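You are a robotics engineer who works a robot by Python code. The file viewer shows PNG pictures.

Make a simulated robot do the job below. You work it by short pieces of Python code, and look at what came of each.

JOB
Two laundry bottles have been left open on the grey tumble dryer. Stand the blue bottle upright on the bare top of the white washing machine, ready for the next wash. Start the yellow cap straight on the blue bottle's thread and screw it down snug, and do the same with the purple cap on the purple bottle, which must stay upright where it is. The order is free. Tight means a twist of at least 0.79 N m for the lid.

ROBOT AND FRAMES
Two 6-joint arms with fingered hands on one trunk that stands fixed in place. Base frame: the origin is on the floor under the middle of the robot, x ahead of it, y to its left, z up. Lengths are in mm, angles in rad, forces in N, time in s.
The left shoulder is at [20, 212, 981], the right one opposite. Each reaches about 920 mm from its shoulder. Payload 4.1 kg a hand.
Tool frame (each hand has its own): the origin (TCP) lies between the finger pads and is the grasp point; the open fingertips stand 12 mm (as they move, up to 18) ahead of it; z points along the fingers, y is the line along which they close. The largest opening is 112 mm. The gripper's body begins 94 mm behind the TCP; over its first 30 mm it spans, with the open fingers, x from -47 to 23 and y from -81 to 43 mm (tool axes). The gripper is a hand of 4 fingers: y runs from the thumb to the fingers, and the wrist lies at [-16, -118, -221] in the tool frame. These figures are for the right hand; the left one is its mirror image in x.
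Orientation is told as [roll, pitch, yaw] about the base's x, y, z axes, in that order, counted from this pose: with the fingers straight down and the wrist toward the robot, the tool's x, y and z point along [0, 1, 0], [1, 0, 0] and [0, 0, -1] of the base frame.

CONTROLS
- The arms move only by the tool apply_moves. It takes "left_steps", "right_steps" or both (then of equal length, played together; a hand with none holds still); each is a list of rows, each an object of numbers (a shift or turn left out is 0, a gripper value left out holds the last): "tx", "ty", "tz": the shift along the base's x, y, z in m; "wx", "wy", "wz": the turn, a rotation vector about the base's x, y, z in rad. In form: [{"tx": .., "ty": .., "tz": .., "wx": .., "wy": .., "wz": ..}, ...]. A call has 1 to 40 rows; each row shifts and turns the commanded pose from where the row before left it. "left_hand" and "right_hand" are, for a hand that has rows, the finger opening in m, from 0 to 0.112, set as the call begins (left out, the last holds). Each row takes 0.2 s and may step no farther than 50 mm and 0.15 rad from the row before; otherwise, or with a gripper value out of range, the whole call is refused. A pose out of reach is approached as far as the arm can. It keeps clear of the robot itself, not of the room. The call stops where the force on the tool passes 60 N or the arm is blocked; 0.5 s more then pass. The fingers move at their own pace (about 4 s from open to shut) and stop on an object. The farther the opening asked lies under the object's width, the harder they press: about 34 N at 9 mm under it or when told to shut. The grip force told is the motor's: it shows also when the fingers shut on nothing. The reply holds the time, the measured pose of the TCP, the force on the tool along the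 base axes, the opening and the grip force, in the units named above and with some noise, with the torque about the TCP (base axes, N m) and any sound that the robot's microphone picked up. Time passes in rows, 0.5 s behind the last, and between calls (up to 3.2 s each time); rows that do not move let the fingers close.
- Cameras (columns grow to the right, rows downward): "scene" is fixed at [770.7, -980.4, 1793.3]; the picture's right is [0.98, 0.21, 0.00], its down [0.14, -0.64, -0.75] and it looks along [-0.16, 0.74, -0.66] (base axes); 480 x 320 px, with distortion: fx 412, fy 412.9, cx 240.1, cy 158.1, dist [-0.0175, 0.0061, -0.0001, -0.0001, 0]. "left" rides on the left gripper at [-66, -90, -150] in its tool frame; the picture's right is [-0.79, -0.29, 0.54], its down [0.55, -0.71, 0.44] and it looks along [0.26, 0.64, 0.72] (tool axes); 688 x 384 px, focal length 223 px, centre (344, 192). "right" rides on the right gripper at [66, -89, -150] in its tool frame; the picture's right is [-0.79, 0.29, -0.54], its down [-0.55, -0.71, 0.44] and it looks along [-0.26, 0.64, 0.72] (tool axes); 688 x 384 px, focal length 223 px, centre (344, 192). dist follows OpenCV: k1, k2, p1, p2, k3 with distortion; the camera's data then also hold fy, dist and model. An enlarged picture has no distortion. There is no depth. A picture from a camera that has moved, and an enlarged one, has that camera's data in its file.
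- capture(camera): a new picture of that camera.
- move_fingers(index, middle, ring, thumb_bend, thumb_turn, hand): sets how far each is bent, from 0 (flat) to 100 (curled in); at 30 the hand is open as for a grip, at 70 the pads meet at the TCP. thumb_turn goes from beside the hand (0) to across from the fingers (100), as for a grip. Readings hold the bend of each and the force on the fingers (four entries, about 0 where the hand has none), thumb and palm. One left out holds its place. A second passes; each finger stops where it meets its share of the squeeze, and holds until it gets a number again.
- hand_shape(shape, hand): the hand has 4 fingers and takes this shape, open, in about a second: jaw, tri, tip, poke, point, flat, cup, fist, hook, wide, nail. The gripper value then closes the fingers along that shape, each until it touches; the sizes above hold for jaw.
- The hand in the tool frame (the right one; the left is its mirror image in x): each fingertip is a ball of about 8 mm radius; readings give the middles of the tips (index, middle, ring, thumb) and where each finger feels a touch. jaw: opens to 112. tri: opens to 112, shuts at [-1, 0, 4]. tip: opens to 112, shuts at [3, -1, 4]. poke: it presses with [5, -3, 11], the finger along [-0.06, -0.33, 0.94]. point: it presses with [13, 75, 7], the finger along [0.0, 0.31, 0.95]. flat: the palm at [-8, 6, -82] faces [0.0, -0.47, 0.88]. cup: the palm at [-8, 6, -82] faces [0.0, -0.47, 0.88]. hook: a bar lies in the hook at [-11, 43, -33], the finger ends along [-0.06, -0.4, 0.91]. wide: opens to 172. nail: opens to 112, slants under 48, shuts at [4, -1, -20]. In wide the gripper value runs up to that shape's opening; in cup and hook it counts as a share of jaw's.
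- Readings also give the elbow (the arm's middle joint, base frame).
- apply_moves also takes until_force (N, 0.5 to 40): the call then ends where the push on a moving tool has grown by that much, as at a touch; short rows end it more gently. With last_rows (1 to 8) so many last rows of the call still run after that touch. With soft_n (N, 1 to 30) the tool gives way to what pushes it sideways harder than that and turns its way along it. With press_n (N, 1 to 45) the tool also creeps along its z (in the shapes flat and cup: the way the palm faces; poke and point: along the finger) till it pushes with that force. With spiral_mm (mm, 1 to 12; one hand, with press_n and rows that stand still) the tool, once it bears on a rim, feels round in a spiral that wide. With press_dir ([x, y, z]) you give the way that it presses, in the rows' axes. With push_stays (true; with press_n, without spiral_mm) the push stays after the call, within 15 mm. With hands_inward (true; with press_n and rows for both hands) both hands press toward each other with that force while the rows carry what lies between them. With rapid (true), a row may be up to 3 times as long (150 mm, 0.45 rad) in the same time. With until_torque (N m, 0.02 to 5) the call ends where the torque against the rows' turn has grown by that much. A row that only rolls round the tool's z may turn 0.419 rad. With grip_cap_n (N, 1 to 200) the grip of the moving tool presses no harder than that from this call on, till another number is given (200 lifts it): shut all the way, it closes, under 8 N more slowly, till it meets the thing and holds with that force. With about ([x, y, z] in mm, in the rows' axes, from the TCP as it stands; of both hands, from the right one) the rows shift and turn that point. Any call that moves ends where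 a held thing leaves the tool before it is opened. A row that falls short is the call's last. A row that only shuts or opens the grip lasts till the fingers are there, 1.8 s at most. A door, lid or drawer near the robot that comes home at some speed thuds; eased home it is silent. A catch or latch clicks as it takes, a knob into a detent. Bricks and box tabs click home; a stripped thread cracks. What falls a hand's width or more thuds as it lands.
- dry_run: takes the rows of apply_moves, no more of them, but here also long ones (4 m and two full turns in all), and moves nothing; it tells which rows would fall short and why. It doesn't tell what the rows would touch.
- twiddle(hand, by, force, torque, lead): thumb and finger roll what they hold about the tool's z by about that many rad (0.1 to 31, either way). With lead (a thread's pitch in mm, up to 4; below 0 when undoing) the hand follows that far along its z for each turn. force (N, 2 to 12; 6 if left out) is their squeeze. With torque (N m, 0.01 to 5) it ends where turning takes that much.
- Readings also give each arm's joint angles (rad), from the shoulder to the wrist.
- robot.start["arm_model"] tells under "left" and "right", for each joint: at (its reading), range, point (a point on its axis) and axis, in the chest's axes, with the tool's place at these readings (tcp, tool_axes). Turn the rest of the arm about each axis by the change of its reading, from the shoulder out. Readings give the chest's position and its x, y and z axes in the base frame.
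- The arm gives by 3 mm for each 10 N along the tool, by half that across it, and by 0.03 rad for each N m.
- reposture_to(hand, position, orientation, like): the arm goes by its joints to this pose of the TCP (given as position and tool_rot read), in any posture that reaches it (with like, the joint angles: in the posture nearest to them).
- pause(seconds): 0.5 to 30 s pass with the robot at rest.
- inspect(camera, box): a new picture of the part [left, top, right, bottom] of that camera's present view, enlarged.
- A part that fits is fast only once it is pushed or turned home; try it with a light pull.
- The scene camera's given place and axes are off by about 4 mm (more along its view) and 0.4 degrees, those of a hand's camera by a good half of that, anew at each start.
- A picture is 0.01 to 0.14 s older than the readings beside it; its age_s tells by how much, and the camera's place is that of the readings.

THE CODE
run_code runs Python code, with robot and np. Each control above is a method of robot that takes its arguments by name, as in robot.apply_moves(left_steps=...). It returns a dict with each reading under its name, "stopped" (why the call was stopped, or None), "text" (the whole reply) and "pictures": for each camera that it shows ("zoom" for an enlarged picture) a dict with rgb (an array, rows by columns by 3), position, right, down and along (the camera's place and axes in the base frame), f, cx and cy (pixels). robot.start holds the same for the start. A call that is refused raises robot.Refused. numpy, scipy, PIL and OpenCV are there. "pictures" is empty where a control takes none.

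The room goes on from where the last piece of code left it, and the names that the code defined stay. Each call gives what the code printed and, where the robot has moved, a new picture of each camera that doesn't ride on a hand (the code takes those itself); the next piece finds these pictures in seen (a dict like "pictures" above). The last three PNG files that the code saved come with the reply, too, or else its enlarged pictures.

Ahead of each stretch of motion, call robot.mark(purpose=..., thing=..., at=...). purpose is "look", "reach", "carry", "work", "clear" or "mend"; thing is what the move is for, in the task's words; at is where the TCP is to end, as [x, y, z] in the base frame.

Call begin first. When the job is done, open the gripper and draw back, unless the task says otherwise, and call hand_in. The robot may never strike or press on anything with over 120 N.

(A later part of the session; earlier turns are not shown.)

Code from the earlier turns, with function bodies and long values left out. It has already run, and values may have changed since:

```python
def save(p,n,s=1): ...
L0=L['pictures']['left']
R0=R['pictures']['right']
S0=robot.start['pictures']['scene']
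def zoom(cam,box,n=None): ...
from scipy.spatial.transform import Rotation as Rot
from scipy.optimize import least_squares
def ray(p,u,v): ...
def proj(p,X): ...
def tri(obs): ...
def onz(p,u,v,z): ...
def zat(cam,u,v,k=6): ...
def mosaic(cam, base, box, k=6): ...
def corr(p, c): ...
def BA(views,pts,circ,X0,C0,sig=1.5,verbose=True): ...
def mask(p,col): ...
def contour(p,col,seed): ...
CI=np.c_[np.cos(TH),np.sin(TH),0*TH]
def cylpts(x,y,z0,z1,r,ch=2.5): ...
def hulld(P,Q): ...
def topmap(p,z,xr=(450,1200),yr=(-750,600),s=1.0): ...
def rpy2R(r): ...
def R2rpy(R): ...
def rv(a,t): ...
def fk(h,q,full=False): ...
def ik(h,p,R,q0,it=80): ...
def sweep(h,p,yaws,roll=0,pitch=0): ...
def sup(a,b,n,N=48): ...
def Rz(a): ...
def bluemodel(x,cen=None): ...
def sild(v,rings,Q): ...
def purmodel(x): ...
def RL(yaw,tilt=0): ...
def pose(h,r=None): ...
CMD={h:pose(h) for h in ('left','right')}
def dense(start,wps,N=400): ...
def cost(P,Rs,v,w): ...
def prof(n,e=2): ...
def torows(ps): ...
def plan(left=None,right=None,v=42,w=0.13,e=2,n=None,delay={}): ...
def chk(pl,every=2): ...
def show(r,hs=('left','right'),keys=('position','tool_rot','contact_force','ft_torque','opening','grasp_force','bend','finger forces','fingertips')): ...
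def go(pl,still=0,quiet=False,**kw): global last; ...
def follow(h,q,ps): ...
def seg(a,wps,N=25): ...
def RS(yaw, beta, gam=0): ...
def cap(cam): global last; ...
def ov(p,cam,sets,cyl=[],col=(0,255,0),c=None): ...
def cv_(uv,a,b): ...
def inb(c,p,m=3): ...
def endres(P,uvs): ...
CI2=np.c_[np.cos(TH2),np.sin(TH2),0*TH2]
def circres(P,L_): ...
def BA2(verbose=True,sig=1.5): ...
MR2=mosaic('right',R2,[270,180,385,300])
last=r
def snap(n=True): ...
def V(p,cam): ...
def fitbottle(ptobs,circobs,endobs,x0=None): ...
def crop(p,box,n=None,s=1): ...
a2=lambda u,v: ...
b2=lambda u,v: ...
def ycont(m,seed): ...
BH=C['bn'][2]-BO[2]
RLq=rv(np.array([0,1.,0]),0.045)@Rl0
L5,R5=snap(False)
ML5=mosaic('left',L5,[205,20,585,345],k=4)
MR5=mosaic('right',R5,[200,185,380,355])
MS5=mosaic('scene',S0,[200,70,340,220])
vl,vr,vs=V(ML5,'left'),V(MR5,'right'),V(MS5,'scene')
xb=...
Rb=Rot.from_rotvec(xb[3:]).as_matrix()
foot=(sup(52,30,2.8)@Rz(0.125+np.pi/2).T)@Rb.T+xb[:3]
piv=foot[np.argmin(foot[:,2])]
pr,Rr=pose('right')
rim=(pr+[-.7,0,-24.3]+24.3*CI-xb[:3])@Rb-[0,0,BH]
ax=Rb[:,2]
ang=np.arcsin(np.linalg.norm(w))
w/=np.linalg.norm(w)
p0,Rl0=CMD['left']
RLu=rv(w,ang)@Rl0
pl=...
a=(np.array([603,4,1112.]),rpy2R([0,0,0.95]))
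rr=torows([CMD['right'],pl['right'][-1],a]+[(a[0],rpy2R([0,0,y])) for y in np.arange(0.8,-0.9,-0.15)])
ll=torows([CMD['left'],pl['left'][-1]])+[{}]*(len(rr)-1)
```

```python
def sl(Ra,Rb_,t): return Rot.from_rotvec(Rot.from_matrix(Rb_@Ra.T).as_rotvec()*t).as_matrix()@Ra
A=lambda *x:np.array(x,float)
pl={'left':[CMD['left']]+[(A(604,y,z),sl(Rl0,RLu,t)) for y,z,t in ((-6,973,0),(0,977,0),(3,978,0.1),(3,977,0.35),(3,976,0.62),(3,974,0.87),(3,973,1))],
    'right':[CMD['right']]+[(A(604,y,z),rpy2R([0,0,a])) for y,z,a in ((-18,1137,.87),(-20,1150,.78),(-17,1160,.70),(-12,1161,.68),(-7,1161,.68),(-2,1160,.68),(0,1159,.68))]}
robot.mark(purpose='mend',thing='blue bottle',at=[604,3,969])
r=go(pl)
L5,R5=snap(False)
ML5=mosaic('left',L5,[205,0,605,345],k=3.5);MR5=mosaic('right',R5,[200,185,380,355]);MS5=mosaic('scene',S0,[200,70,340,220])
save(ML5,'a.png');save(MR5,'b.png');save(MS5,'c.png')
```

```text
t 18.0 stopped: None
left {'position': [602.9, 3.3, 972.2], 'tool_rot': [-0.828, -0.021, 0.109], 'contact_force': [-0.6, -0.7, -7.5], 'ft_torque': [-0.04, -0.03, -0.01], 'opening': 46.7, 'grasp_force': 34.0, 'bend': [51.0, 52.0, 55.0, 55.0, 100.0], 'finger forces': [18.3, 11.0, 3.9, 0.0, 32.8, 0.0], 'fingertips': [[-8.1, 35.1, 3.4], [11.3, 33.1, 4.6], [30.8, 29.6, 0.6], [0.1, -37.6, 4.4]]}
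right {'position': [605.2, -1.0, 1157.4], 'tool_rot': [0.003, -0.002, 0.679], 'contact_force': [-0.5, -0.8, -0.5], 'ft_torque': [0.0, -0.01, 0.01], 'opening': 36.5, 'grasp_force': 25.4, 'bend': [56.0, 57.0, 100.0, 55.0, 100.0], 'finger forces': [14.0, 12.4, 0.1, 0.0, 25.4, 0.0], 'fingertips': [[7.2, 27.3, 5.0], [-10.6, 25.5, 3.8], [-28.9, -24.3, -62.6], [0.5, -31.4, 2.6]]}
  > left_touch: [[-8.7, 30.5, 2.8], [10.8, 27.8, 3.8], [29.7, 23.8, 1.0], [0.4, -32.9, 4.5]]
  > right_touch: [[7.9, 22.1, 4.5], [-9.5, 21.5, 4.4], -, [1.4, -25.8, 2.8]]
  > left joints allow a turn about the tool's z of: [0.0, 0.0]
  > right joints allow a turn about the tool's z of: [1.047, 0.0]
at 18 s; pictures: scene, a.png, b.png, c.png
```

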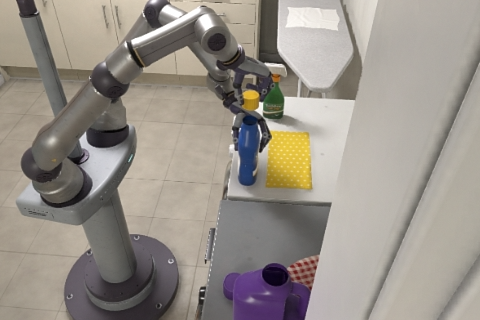

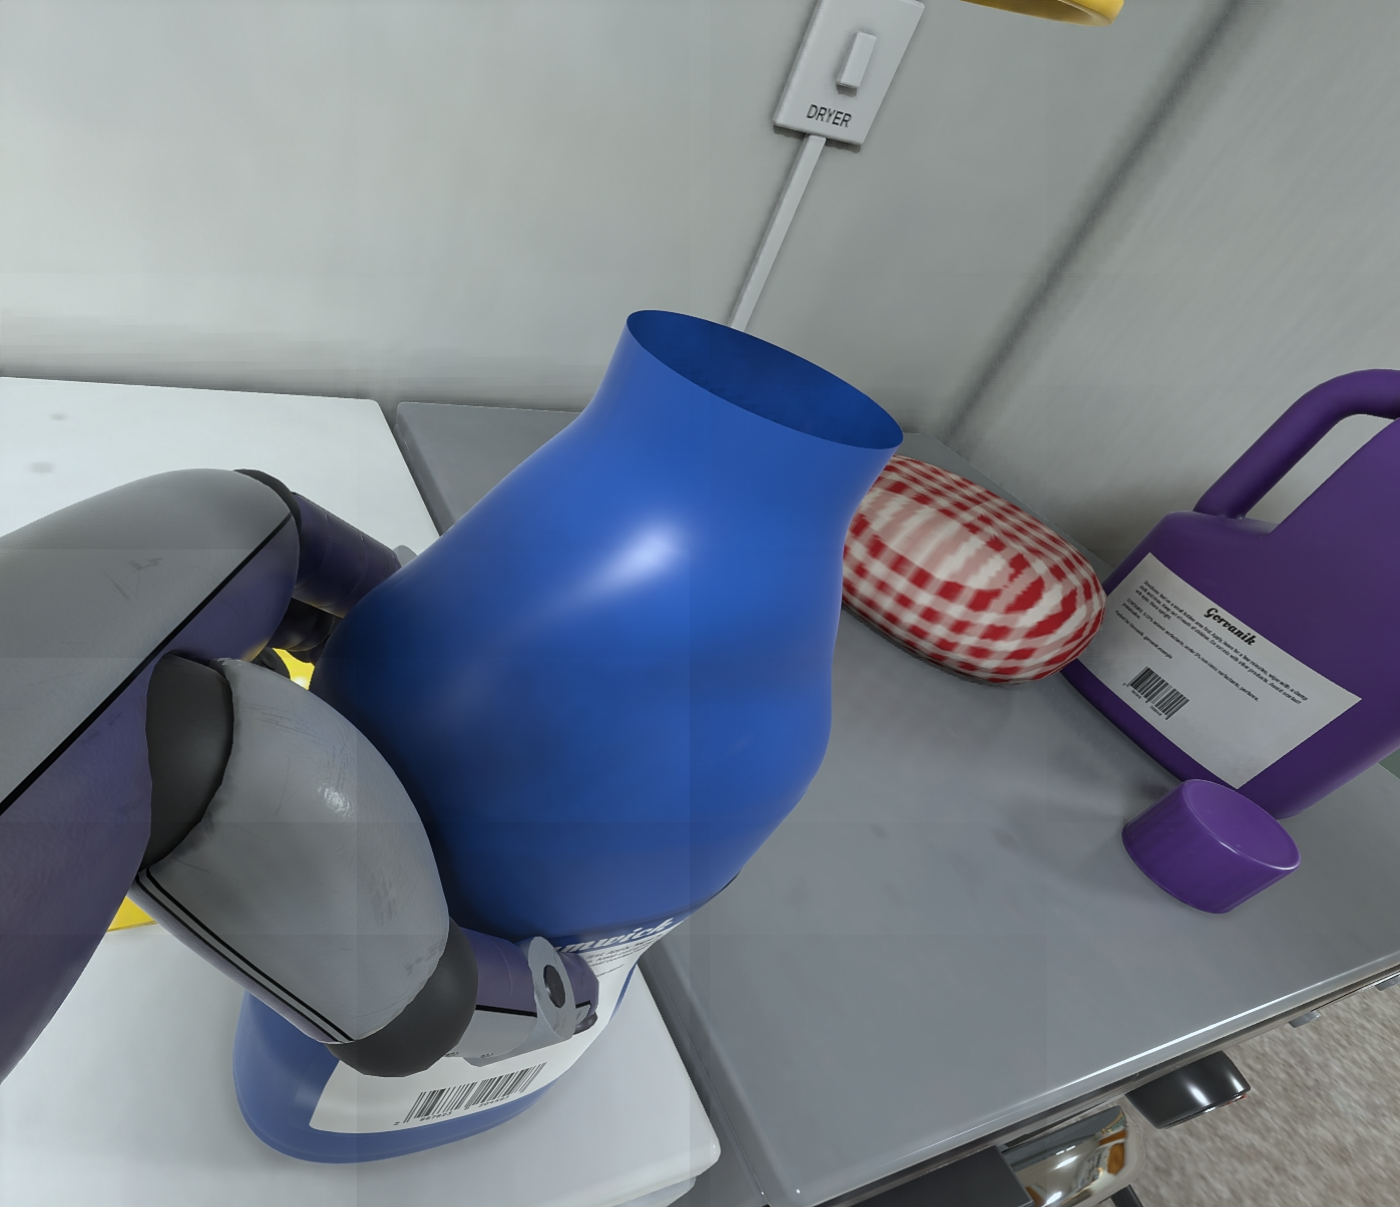

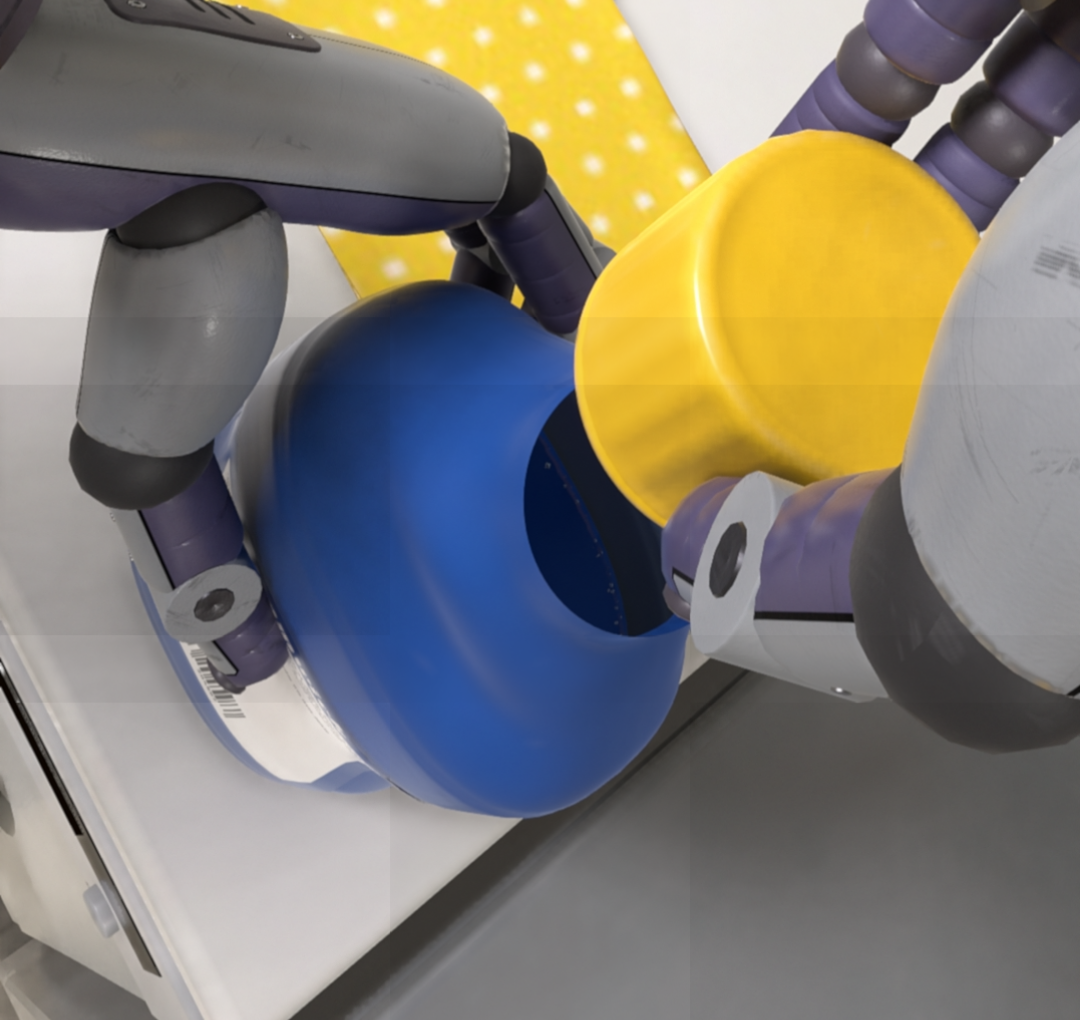

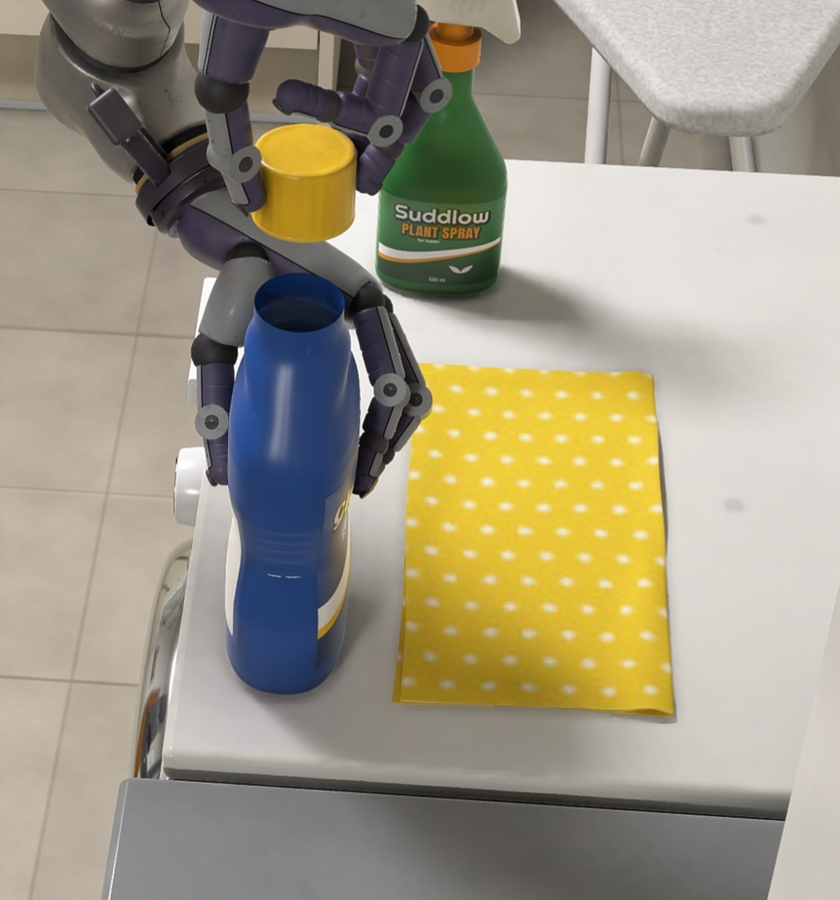

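```python
vl,vr,vs=V(ML5,'left'),V(MR5,'right'),V(MS5,'scene')
xb=fitbottle([(vl,'bl_BL',(310,1125)),(vl,'bc_TL',(421,1092)),(vl,'bc_2',(397,1123)),(vl,'bc_TR',(547,1062))],
 [(vr,[(524,495),(538,435),(570,394),(545,577),(630,636)]),(vl,[(626,323),(655,310),(770,341),(860,391),(903,436),(872,449),(760,416),(670,368)]),(vs,[(254,303),(299,272),(345,301),(300,333)])],[],[604,0,852,0,0,0])
Rb=Rot.from_rotvec(xb[3:]).as_matrix();print(xb,'axis',Rb[:,2],'neck',xb[:3]+Rb[:,2]*BH)
print('TCP in bottle',Rb.T@(pose('left')[0]-xb[:3]),last['left_joint angles'])
```

```text
res [ 0.2  0.3  0.3  0.2 -0.2 -0.5 -0.6  0.1  0.9  1.2 -0.6 -0.1  0.2  0.
 -0.4  0.9 -0.8 -0.1  0.6 -0.6 -0.7 -1.8  0.6  3.5  1.7]
[599.418   9.198 851.894   0.085   0.021  -0.011] axis [ 0.02  -0.085  0.996] neck [ 604.264  -11.09  1088.853]
TCP in bottle [  0.976   4.398 120.417] [-0.281, 0.595, 0.0, 1.642, 0.935, 0.131, -0.358]
at 18 s; pictures: none, as the robot has not moved
```

```python
ax=Rb[:,2];w=np.cross(ax,[0,0,1.]);ang=np.arcsin(np.linalg.norm(w));w/=np.linalg.norm(w)
p0,Rl0=CMD['left'];RLu=rv(w,ang*0.97)@Rl0
pl={'left':[CMD['left']]+[(p0+[0,0,dz],sl(Rl0,RLu,t)) for dz,t in ((-0.5,.4),(-1.5,.8),(-3,1),(-4.5,1),(-6,1),(-7.5,1))]}
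robot.mark(purpose='carry',thing='blue bottle',at=[604,3,968])
r=go(pl,until_force=10)
L5,R5=snap(False)
ML5=mosaic('left',L5,[205,0,605,345],k=3.5);MR5=mosaic('right',R5,[200,185,380,355]);MS5=mosaic('scene',S0,[200,70,340,220])
save(ML5,'a.png');save(MR5,'b.png');save(MS5,'c.png')
```

```text
t 20.0 stopped: stopped in row 6 (left hand): the force on the tool changed by as much as was asked; the commanded pose now lies on the row's line, as far along as the tool got
left {'position': [604.5, 4.9, 970.1], 'tool_rot': [-0.907, -0.031, 0.106], 'contact_force': [-0.2, 0.1, -5.7], 'ft_torque': [-0.05, -0.05, 0.0], 'opening': 46.8, 'grasp_force': 34.0, 'bend': [50.0, 52.0, 54.0, 55.0, 100.0], 'finger forces': [19.6, 11.2, 2.0, 0.1, 33.4, 0.0], 'fingertips': [[-8.1, 35.1, 3.4], [11.3, 33.1, 4.6], [30.8, 29.6, 0.6], [-2.0, -38.5, 3.7]]}
  > left_touch: [[-10.0, 31.1, 3.3], [10.1, 28.1, 3.4], [30.7, 23.3, 2.5], [-0.8, -33.1, 4.4]]
  > right_touch: [[7.3, 23.2, 4.9], [-10.0, 20.9, 3.7], -, [1.6, -25.5, 2.8]]
  > left joints allow a turn about the tool's z of: [2.269, 0.0]
  > stopped in row 6 (left hand): the force on the tool changed by as much as was asked; the commanded pose now lies on the row's line, as far along as the tool got
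at 20 s; pictures: scene, a.png, b.png, c.png
```

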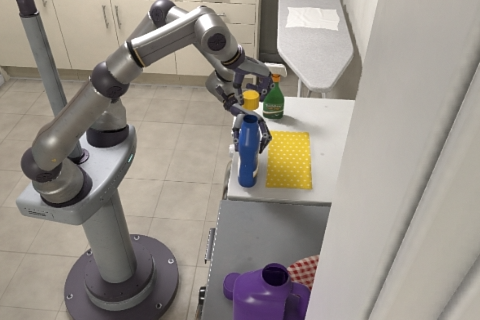

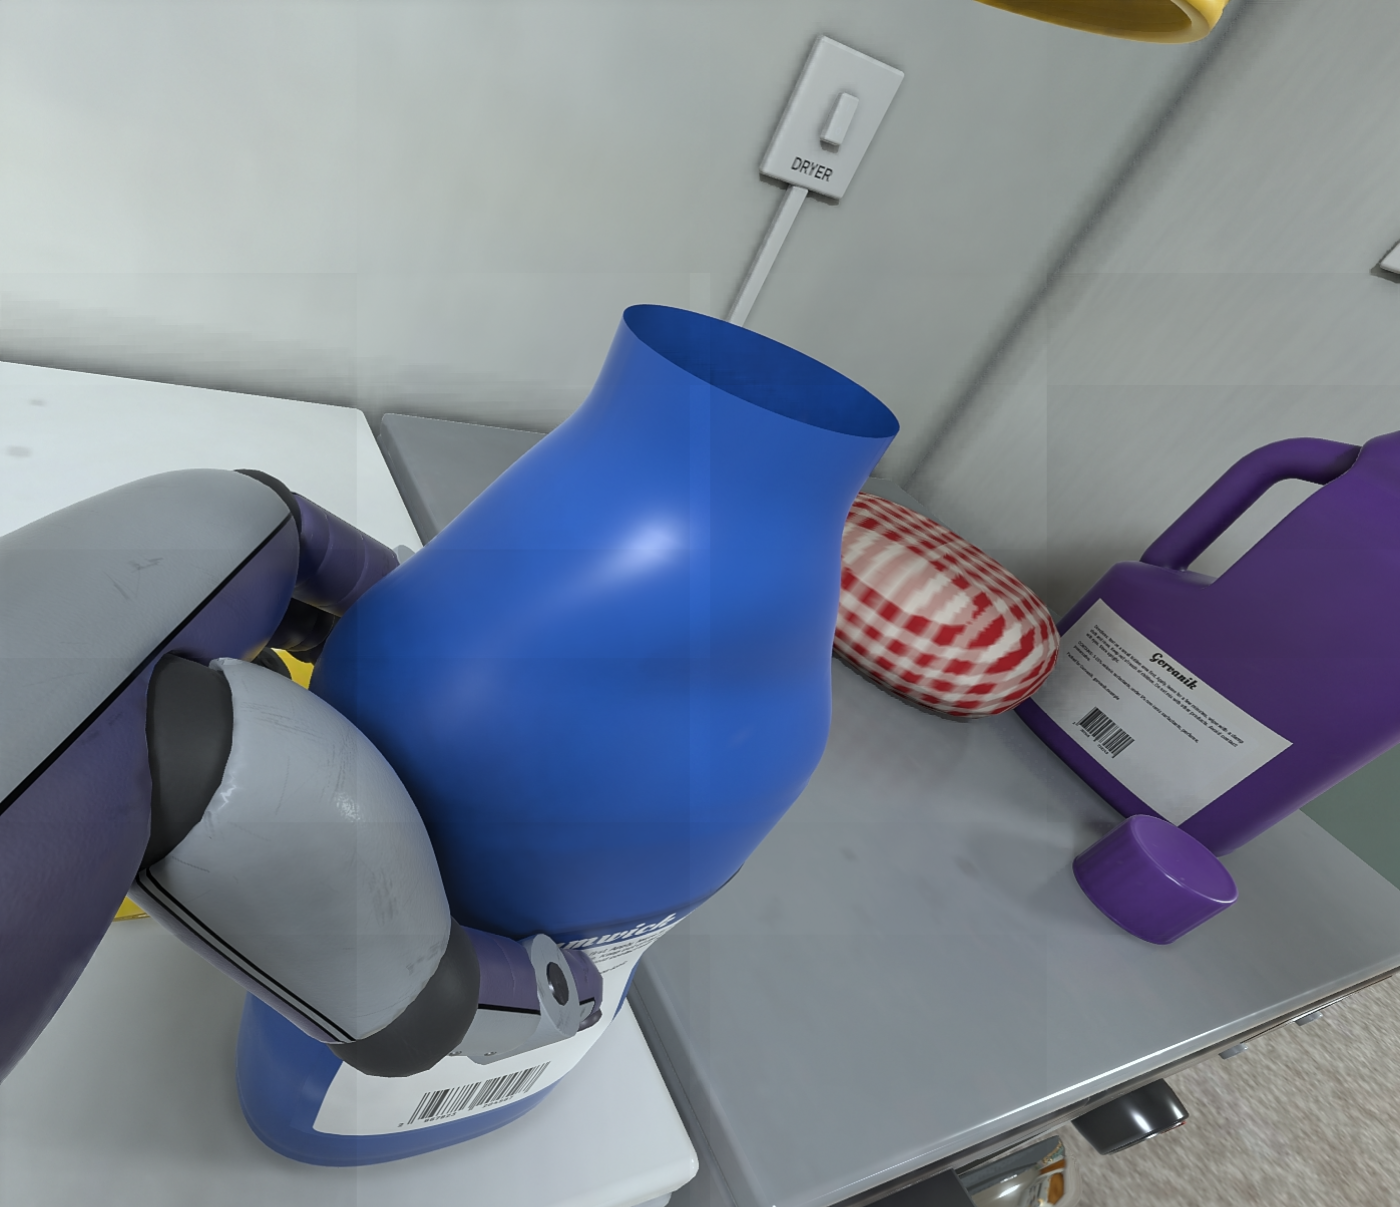

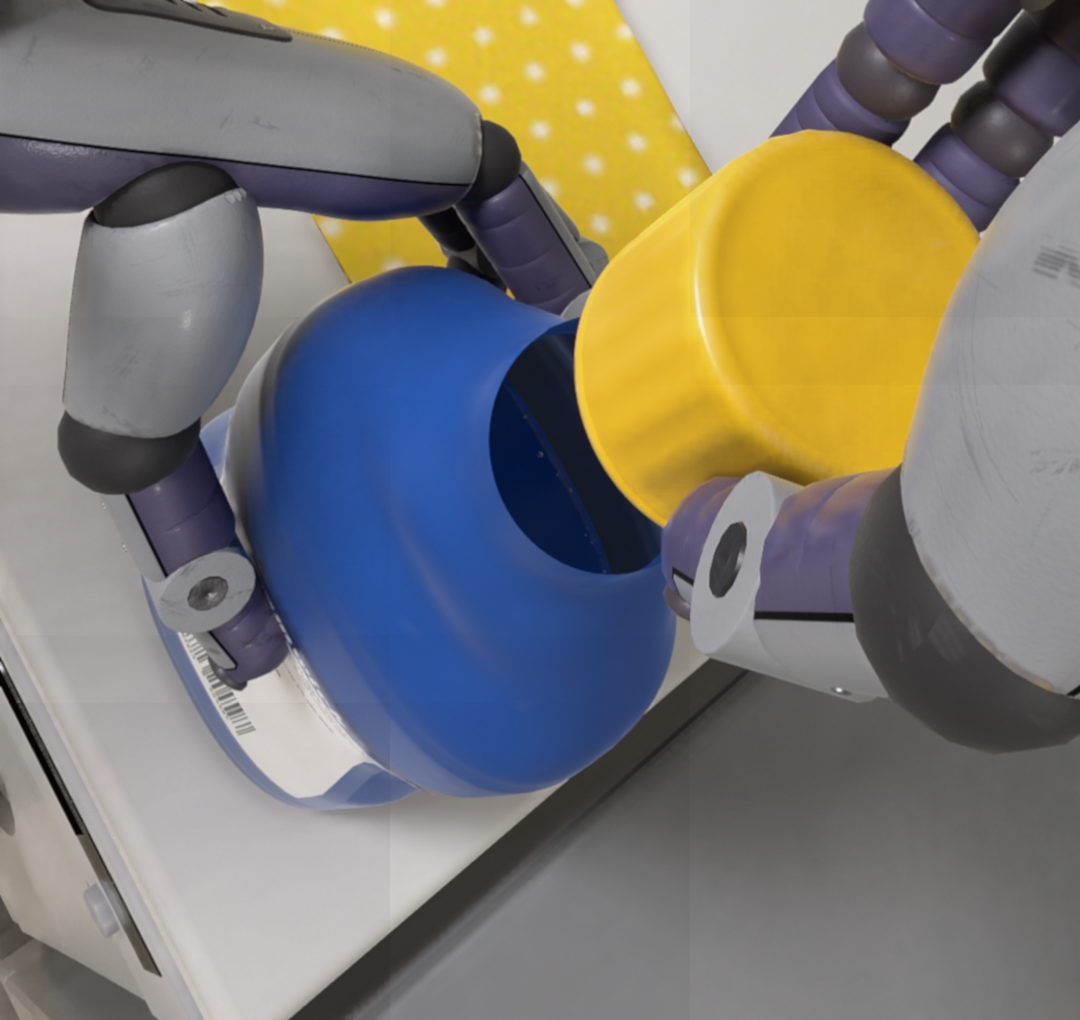

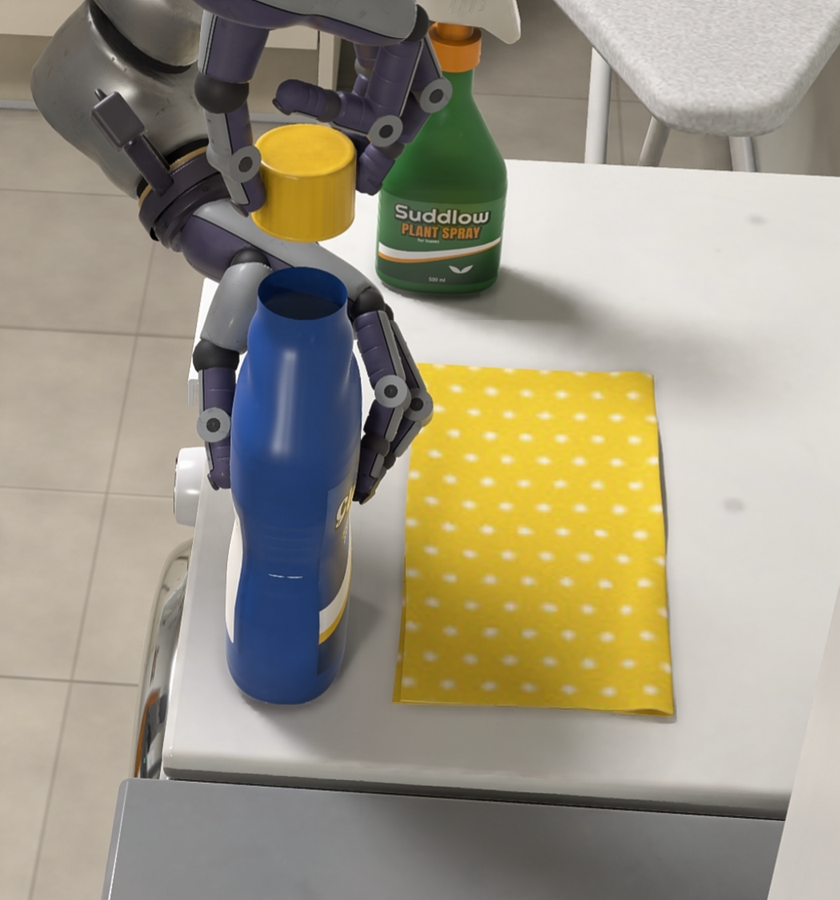

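```python
vl,vr,vs=V(ML5,'left'),V(MR5,'right'),V(MS5,'scene')
xb=fitbottle([(vl,'bl_BL',(313,1128)),(vl,'bc_TL',(425,1092)),(vl,'bc_2',(401,1125)),(vl,'bc_TR',(551,1061))],
 [(vr,[(489,437),(503,378),(560,324),(515,517),(608,574),(655,561)]),(vl,[(623,316),(650,304),(765,334),(855,382),(899,426),(866,438),(755,405),(665,357)]),(vs,[(257,292),(302,266),(349,293),(303,321)])],[],[604,0,852,0,0,0])
Rb=Rot.from_rotvec(xb[3:]).as_matrix();print(xb,'axis',Rb[:,2],'neck',xb[:3]+Rb[:,2]*BH)
def cappts(x,H,r):
    R=Rot.from_rotvec([x[3],x[4],0]).as_matrix();return cylpts(0,0,0,H,r)@R.T+x[:3]
def fitcap(obs,x0,H,r,gate=8):
    x=np.array(x0,float)
    for g in (gate*2,gate,4):
        ob=[(v,c[np.abs(hulld(proj(v,cappts(x,H,r)),c))<g]) for v,c in obs]
        ob=[(v,c[np.linspace(0,len(c)-1,60).astype(int)]) for v,c in ob if len(c)>5]
        s=least_squares(lambda x:np.concatenate([hulld(proj(v,cappts(x,H,r)),c)+.5 for v,c in ob]),x,x_scale=[1,1,1,.03,.03],loss='soft_l1');x=s.x
    print('cap fit',x,'rms',np.std(s.fun).round(2),len(ob));return x
cR=np.array([(574,362),(582,308),(608,263),(680,203),(770,140),(820,130),(900,153),(970,221),(588,433),(623,491),(660,523)]*4,float)
xc=fitcap([(vr,cR),(vs,ycont(MS5,(305,180))),(vl,inb(ycont(ML5,(1150,20)),ML5))],[605,-1,1133,0,0],36.3,24.3,gate=15)
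print(pose('right')[0],CMD['right'][0],last['right_tool_rot'])
# same fit on the upright cap before it was gripped, right camera only, for reference
c=contour(MR2,'y',(350,350));fitcap([(V(MR2,'right'),c)],[640.5,-331,848.7,0,0],36.3,24.3)
fitcap([(vr,cR)],[605,-1,1133,0,0],36.3,24.3,gate=15)
```

```text
res [ 0.4  0.7 -0.1  1.6 -0.5 -0.8 -1.3 -0.1  2.7  1.3 -2.8  1.8  3.8 -1.7
  1.6 -0.3 -0.  -1.8 -5.  -3.2 -2.7 -2.2 -0.6 -1.   3.9  3.8]
[603.806   1.22  849.563   0.004   0.001  -0.001] axis [ 0.001 -0.004  1.   ] neck [ 604.025    0.208 1087.436]
cap fit [ 601.561   -0.489 1133.61    -0.006    0.022] rms 1.54 3
[ 605.2   -1.1 1157.4] [ 604.    0. 1159.] [0.003, -0.002, 0.679]
cap fit [ 639.991 -330.366  848.943    0.048    0.038] rms 1.37 1
cap fit [ 602.149   -0.004 1132.136    0.01     0.036] rms 0.46 1
at 20 s; pictures: none, as the robot has not moved
```

```python
pr,Rr=pose('right')
print('cam in tool',Rr.T@(MR5['position']-pr),Rr.T@MR5['along'],Rr.T@MR5['right'],MR5['position'],R5['position'])
pr2,Rr2=A(639.6,-330.2,874.3),rpy2R([-0.005,0,-0.304]);print('cam in tool 2',Rr2.T@(MR2['position']-pr2),Rr2.T@MR2['along'],Rr2.T@MR2['right'])
pr2,Rr2=pose('right',robot.start);print('cam in tool 0',Rr2.T@(R0['position']-pr2),Rr2.T@R0['along'],Rr2.T@R0['right'])
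pl_,Rl_=pose('left');print('L',Rl_.T@(ML5['position']-pl_),Rl_.T@ML5['along'])
pr2,Rr2=pose('left',robot.start);print('L0',Rr2.T@(L0['position']-pr2),Rr2.T@L0['along'])
print(fk('right',last['right_joint angles'])[0],last['chest position'],last['chest axes'])
print({k:last[k] for k in last if k.startswith('right')})
```

```text
cam in tool [  67.304  -90.826 -149.181] [-0.258  0.642  0.722] [-0.792  0.287 -0.539] [ 492.3   -6.3 1306.6] [ 492.3   -6.3 1306.6]
cam in tool 2 [  65.435  -88.363 -150.029] [-0.26   0.643  0.721] [-0.792  0.286 -0.54 ]
cam in tool 0 [  65.621  -88.592 -148.934] [-0.258  0.643  0.721] [-0.792  0.287 -0.539]
L [ -66.558  -89.369 -149.51 ] [0.258 0.644 0.721]
L0 [ -65.6    -89.767 -149.576] [0.257 0.645 0.72 ]
[ 604.72    -0.783 1158.096] [0.3, -0.6, 981.9] [[1.0, 0.0, -0.0001], [0.0, 1.0, 0.0], [0.0001, 0.0, 1.0]]
{'right_position': [605.2, -1.1, 1157.4], 'right_tool_rot': [0.003, -0.002, 0.679], 'right_contact_force': [0.0, 0.6, -0.7], 'right_ft_torque': [-0.01, 0.01, 0.0], 'right_opening': 36.5, 'right_grasp_force': 25.6, 'right_shape': 'tri', 'right_bend': [56.0, 57.0, 100.0, 55.0, 100.0], 'right_finger forces': [13.9, 12.3, 0.1, 0.1, 25.3, 0.1], 'right_fingertips': [[7.2, 27.3, 5.0], [-10.6, 25.5, 3.8], [-28.9, -24.3, -62.6], [0.5, -31.4, 2.6]], 'right_touch': [[7.3, 23.2, 4.9], [-10.0, 20.9, 3.7], None, [1.6, -25.5, 2.8]], 'right_joint angles': [-0.574, 0.798, 0.0, 0.593, -0.192, 1.293, -0.183], 'right_elbow': [267.3, -139.5, 1253.0]}
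at 20 s; pictures: none, as the robot has not moved
```

```python
def fitneck(v,P,z,r,x0):
    s=least_squares(lambda x:circres(proj(v,A(x[0],x[1],z)+r*CI2),P),x0[:2]);return s.x,np.std(s.fun).round(2)
def fitcapxy(v,c,z0,H,r,x0,gate=None):
    x=np.array(x0[:2],float)
    for g in ((30,8,4) if gate is None else gate):
        cc_=c[np.abs(hulld(proj(v,cylpts(x[0],x[1],z0,z0+H,r)),c))<g]
        s=least_squares(lambda x:hulld(proj(v,cylpts(x[0],x[1],z0,z0+H,r)),cc_)+.5,x,loss='soft_l1');x=s.x
    return x,np.std(s.fun).round(2)
nR=[(489,437),(503,378),(560,324),(515,517),(608,574),(655,561)];nS=[(257,292),(302,266),(349,293),(303,321)]
for z0 in (1132,1133,1134):
    print(z0,'R',fitneck(vr,nR,1087,21.85,[604,0]),fitcapxy(vr,cR,z0,36.3,24.3,[603,0]),'S',fitneck(vs,nS,1087,21.85,[604,0]),fitcapxy(vs,ycont(MS5,(305,180)),z0,36.3,24.1,[603,0]))
```

```text
1132 R (array([603.724,   0.068]), np.float64(1.48)) (array([602.598,  -0.06 ]), np.float64(0.96)) S (array([605.435,  -0.947]), np.float64(0.05)) (array([603.176,   1.587]), np.float64(0.76))
1133 R (array([603.724,   0.068]), np.float64(1.48)) (array([602.045,  -0.279]), np.float64(1.06)) S (array([605.435,  -0.947]), np.float64(0.05)) (array([603.445,   0.089]), np.float64(0.76))
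1134 R (array([603.724,   0.068]), np.float64(1.48)) (array([601.493,  -0.496]), np.float64(1.55)) S (array([605.435,  -0.947]), np.float64(0.05)) (array([603.714,  -1.408]), np.float64(0.75))
at 20 s; pictures: none, as the robot has not moved
```

```python
robot.mark(purpose='carry',thing='yellow cap',at=[605.5,0,1120])
pL,RL_=CMD['left']
RZ=lambda a: rpy2R([0,0,a])
pl={'left':[CMD['left'],(pL+[0,0,-1.5],RL_),(pL+[0,0,-2.5],RL_)],'right':[CMD['right'],(A(605.3,0,1154),RZ(.72)),(A(605.5,0,1149),RZ(.76))]}
r=go(pl,quiet=True)
pl={'right':[CMD['right']]+[(A(605.5,0,z),RZ(min(.92,.76+(1149-z)*.007))) for z in np.arange(1145,1108,-3.)]}
r=go(pl,until_force=4,quiet=True);show(r)
def views3(n=None,lb=[305,0,605,220],rb=[220,180,380,330],sb=[215,80,285,150]):
    L,R=snap(False)
    a=mosaic('left',L,lb,k=3.5);b=mosaic('right',R,rb);c=mosaic('scene',S0,sb)
    save(a,'a.png');save(b,'b.png');save(c,'c.png',2)
    return a,b,c
ML6,MR6,MS6=views3()
```

```text
t 24.0 stopped: None
left {'position': [603.8, 4.2, 969.4], 'tool_rot': [-0.91, -0.034, 0.109], 'contact_force': [2.9, -1.4, 1.9], 'ft_torque': [-0.09, -0.01, -0.04], 'opening': 46.9, 'grasp_force': 34.2, 'bend': [50.0, 52.0, 55.0, 55.0, 100.0], 'finger forces': [19.9, 11.0, 3.4, 0.0, 32.5, 0.1], 'fingertips': [[-8.1, 35.1, 3.4], [11.3, 33.1, 4.6], [30.8, 29.6, 0.6], [-2.0, -38.5, 3.7]]}
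right {'position': [607.3, -1.8, 1107.6], 'tool_rot': [0.002, -0.001, 0.919], 'contact_force': [-1.7, 2.8, 0.2], 'ft_torque': [0.01, 0.04, 0.02], 'opening': 36.4, 'grasp_force': 25.7, 'bend': [56.0, 57.0, 100.0, 55.0, 100.0], 'finger forces': [14.2, 11.6, 0.0, 0.0, 24.2, 0.0], 'fingertips': [[7.2, 27.3, 5.0], [-10.6, 25.5, 3.8], [-28.9, -24.3, -62.6], [-1.3, -31.1, 3.2]]}
  > left_touch: [[-9.9, 31.0, 2.7], [9.4, 27.6, 4.0], [31.0, 24.1, 1.3], [-0.9, -33.1, 4.0]]
  > right_touch: [[7.6, 22.8, 5.2], [-10.8, 21.1, 3.3], -, [-0.2, -25.3, 2.9]]
  > right joints allow a turn about the tool's z of: [1.571, -0.175]
at 24 s; pictures: scene, a.png, b.png, c.png
```

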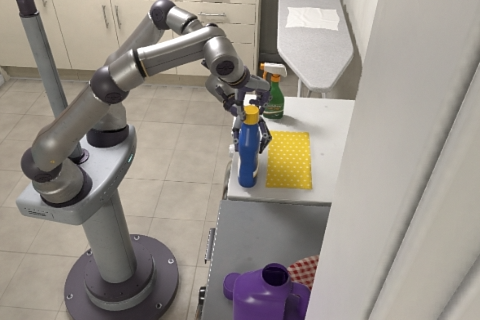

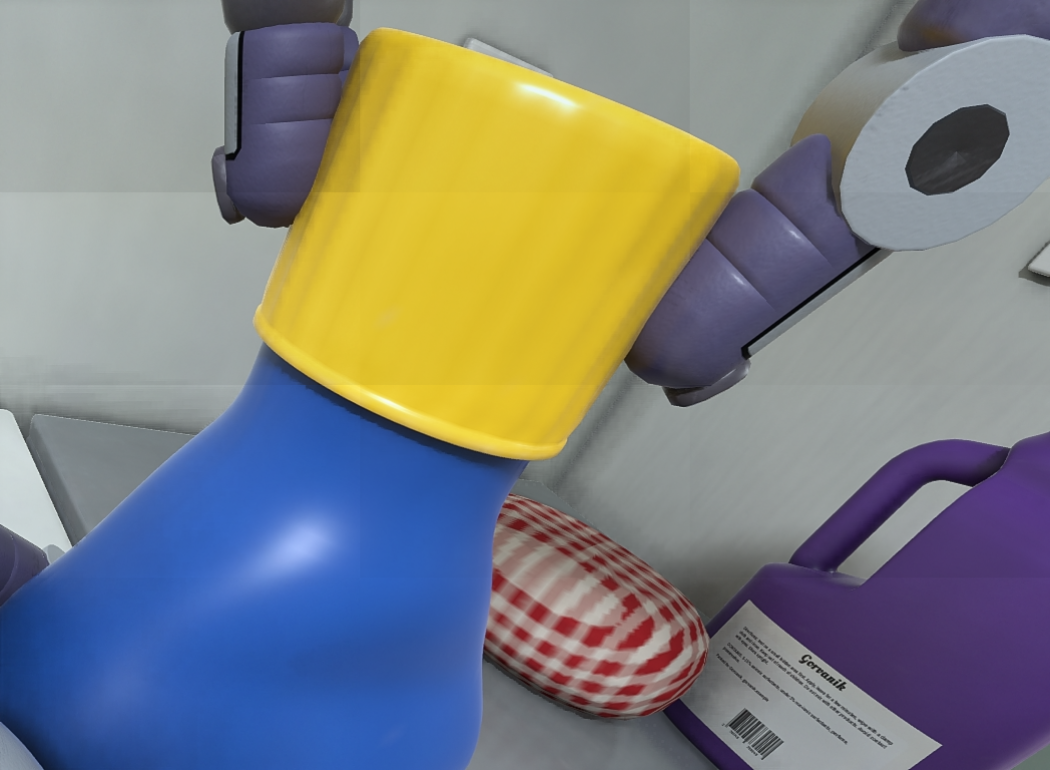

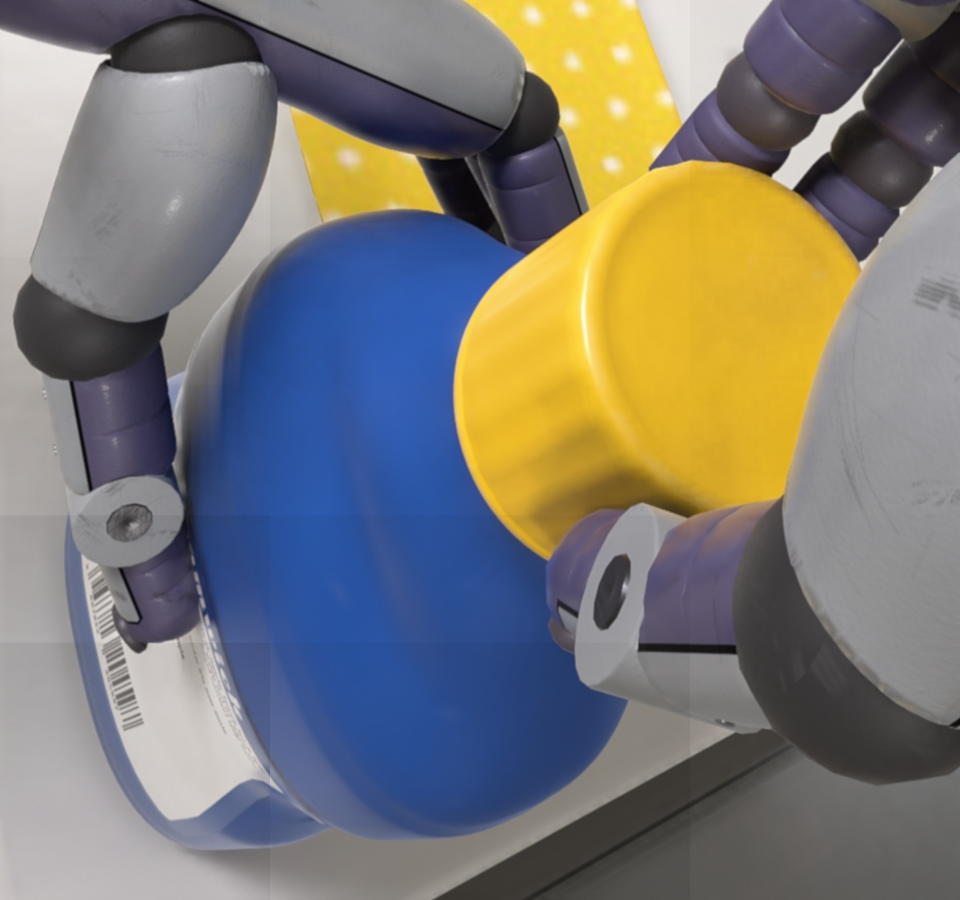

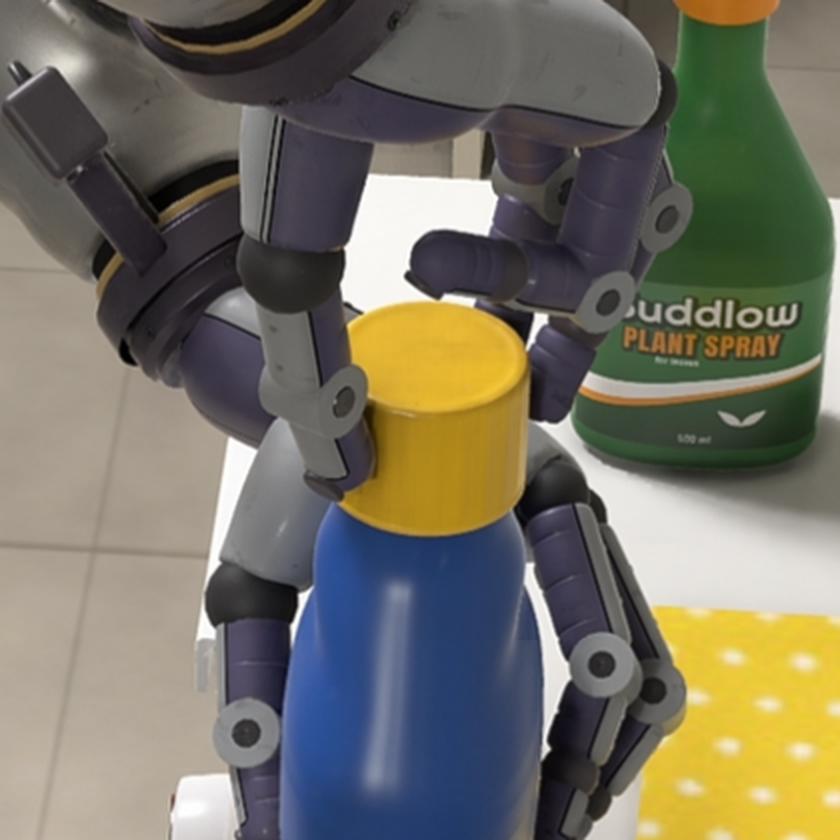

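```python
p,R=CMD['right'];print(p)
pl={'right':[CMD['right']]+[(A(604.7,1.2,z),R) for z in np.arange(p[2]-1.5,p[2]-14,-1.5)]}
r=go(pl,until_force=5,quiet=True);show(r)
ML6,MR6,MS6=views3()
```

```text
[ 605.5    0.  1109. ]
t 25.3 stopped: stopped in row 4 (right hand): the force on the tool changed by as much as was asked; the commanded pose now lies on the row's line, as far along as the tool got
left {'position': [604.1, 4.7, 969.7], 'tool_rot': [-0.908, -0.028, 0.109], 'contact_force': [-1.1, -0.9, -3.4], 'ft_torque': [-0.08, -0.01, -0.01], 'opening': 46.9, 'grasp_force': 33.9, 'bend': [51.0, 52.0, 55.0, 55.0, 100.0], 'finger forces': [18.1, 11.0, 3.7, 0.1, 33.7, 0.0], 'fingertips': [[-8.1, 35.1, 3.4], [11.3, 33.1, 4.6], [30.8, 29.6, 0.6], [0.0, -38.3, 3.1]]}
right {'position': [603.8, -1.1, 1107.8], 'tool_rot': [0.002, -0.003, 0.916], 'contact_force': [0.3, 0.1, 0.6], 'ft_torque': [-0.01, 0.0, -0.03], 'opening': 36.4, 'grasp_force': 25.2, 'bend': [56.0, 57.0, 100.0, 55.0, 100.0], 'finger forces': [14.0, 11.7, 0.0, 0.1, 24.7, 0.1], 'fingertips': [[7.2, 27.3, 5.0], [-10.6, 25.5, 3.8], [-28.9, -24.3, -62.6], [0.3, -31.2, 2.5]]}
  > left_touch: [[-9.7, 29.7, 3.1], [10.4, 28.0, 3.7], [31.1, 23.7, 1.0], [0.2, -33.4, 4.1]]
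  > right_touch: [[8.5, 22.8, 4.8], [-9.8, 20.9, 4.3], -, [1.5, -25.0, 2.7]]
  > right joints allow a turn about the tool's z of: [1.745, -0.175]
  > stopped in row 4 (right hand): the force on the tool changed by as much as was asked; the commanded pose now lies on the row's line, as far along as the tool got
at 25 s; pictures: scene, a.png, b.png, c.png
```

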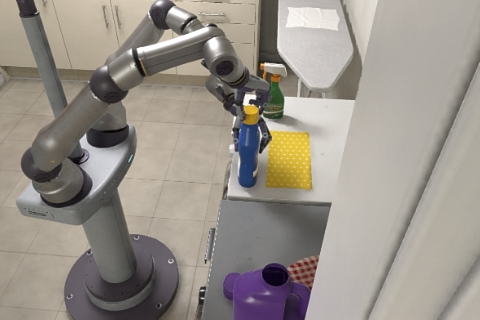

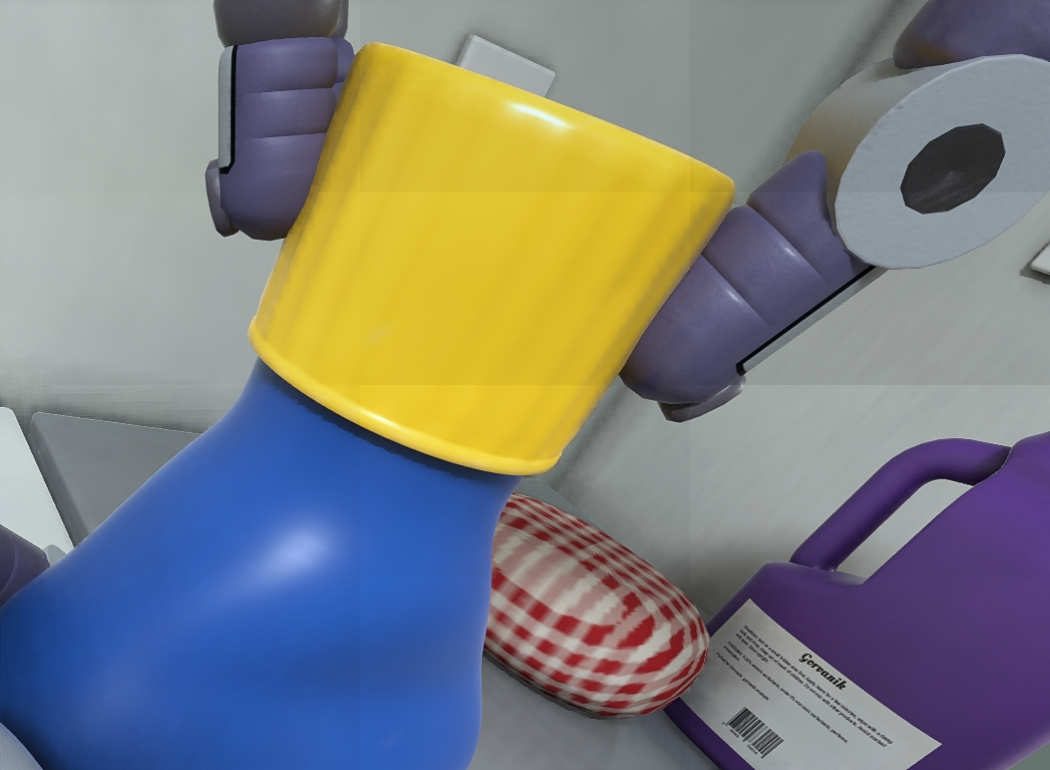

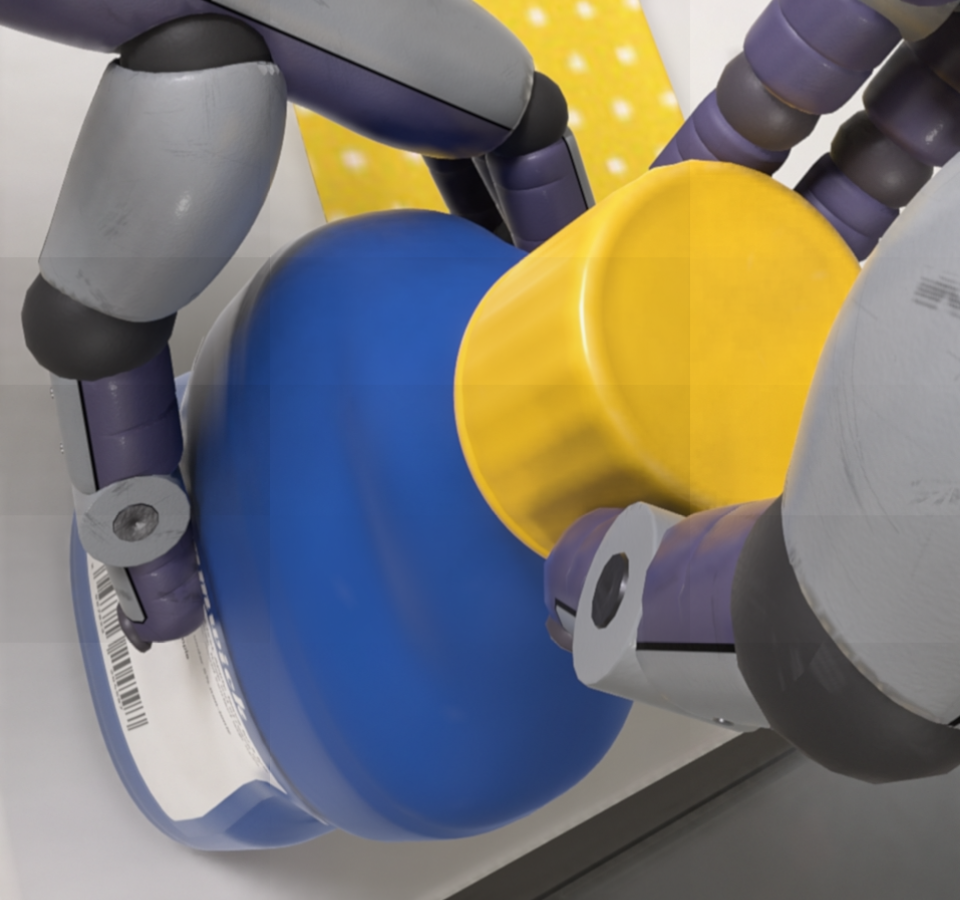

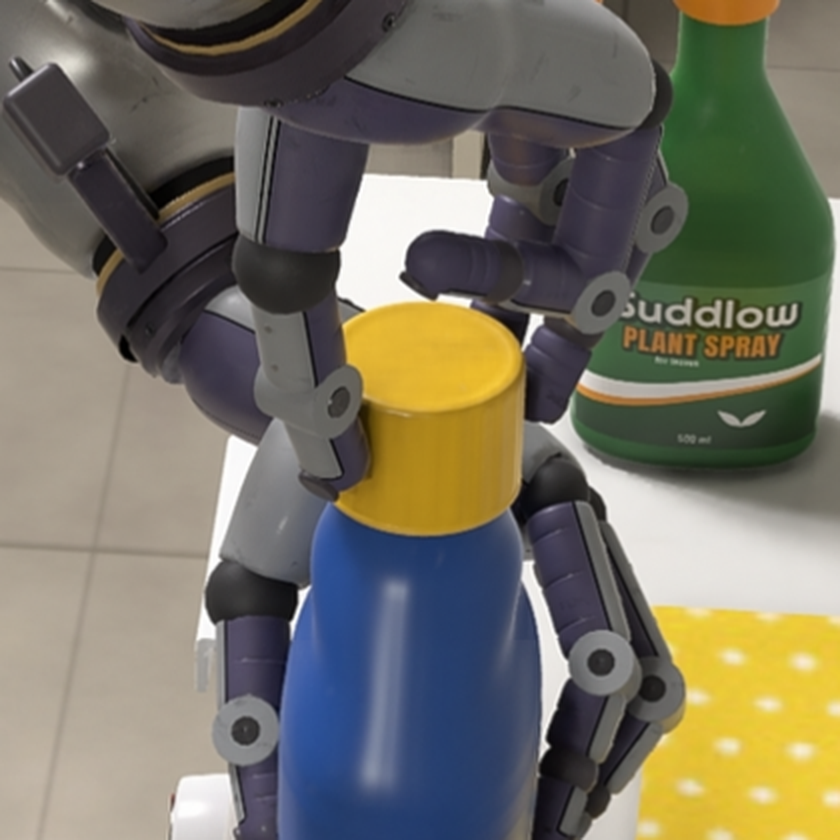

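```python
robot.mark(purpose='work',thing='yellow cap',at=[604.5,0.5,1106])
rows=[dict(wz=-x) for x in [0.08]+[0.15]*10+[0.1]]
r=robot.apply_moves(right_steps=rows,press_n=5,until_torque=0.6);last=r;show(r);CMD['right']=pose('right')
ML6,MR6,MS6=views3()
```

```text
t 28.2 stopped: None
left {'position': [604.1, 4.7, 969.6], 'tool_rot': [-0.909, -0.027, 0.106], 'contact_force': [1.3, 0.4, -3.8], 'ft_torque': [-0.09, 0.12, -0.05], 'opening': 47.2, 'grasp_force': 33.6, 'bend': [50.0, 52.0, 54.0, 55.0, 100.0], 'finger forces': [19.4, 11.4, 3.3, 0.0, 31.8, 0.0], 'fingertips': [[-8.1, 35.1, 3.4], [11.3, 33.1, 4.6], [30.8, 29.6, 0.6], [0.6, -38.3, 3.6]]}
right {'position': [604.3, -0.4, 1105.3], 'tool_rot': [-0.002, -0.002, -0.761], 'contact_force': [-2.9, 0.7, 4.0], 'ft_torque': [0.01, 0.04, 0.06], 'opening': 36.5, 'grasp_force': 25.3, 'bend': [56.0, 57.0, 100.0, 57.0, 100.0], 'finger forces': [12.9, 12.0, 0.0, 0.0, 25.9, 0.0], 'fingertips': [[7.9, 27.8, 3.9], [-10.6, 25.5, 3.8], [-28.9, -24.3, -62.6], [-1.2, -31.4, 2.8]]}
  > left_touch: [[-10.2, 31.2, 3.0], [10.3, 28.0, 3.8], [30.6, 24.7, 2.8], [0.1, -31.9, 4.5]]
  > right_touch: [[7.9, 21.5, 3.6], [-10.6, 21.7, 4.2], -, [0.4, -25.2, 2.7]]
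  > right joints allow a turn about the tool's z of: [0.0, -1.92]
at 28 s; pictures: scene, a.png, b.png, c.png
```

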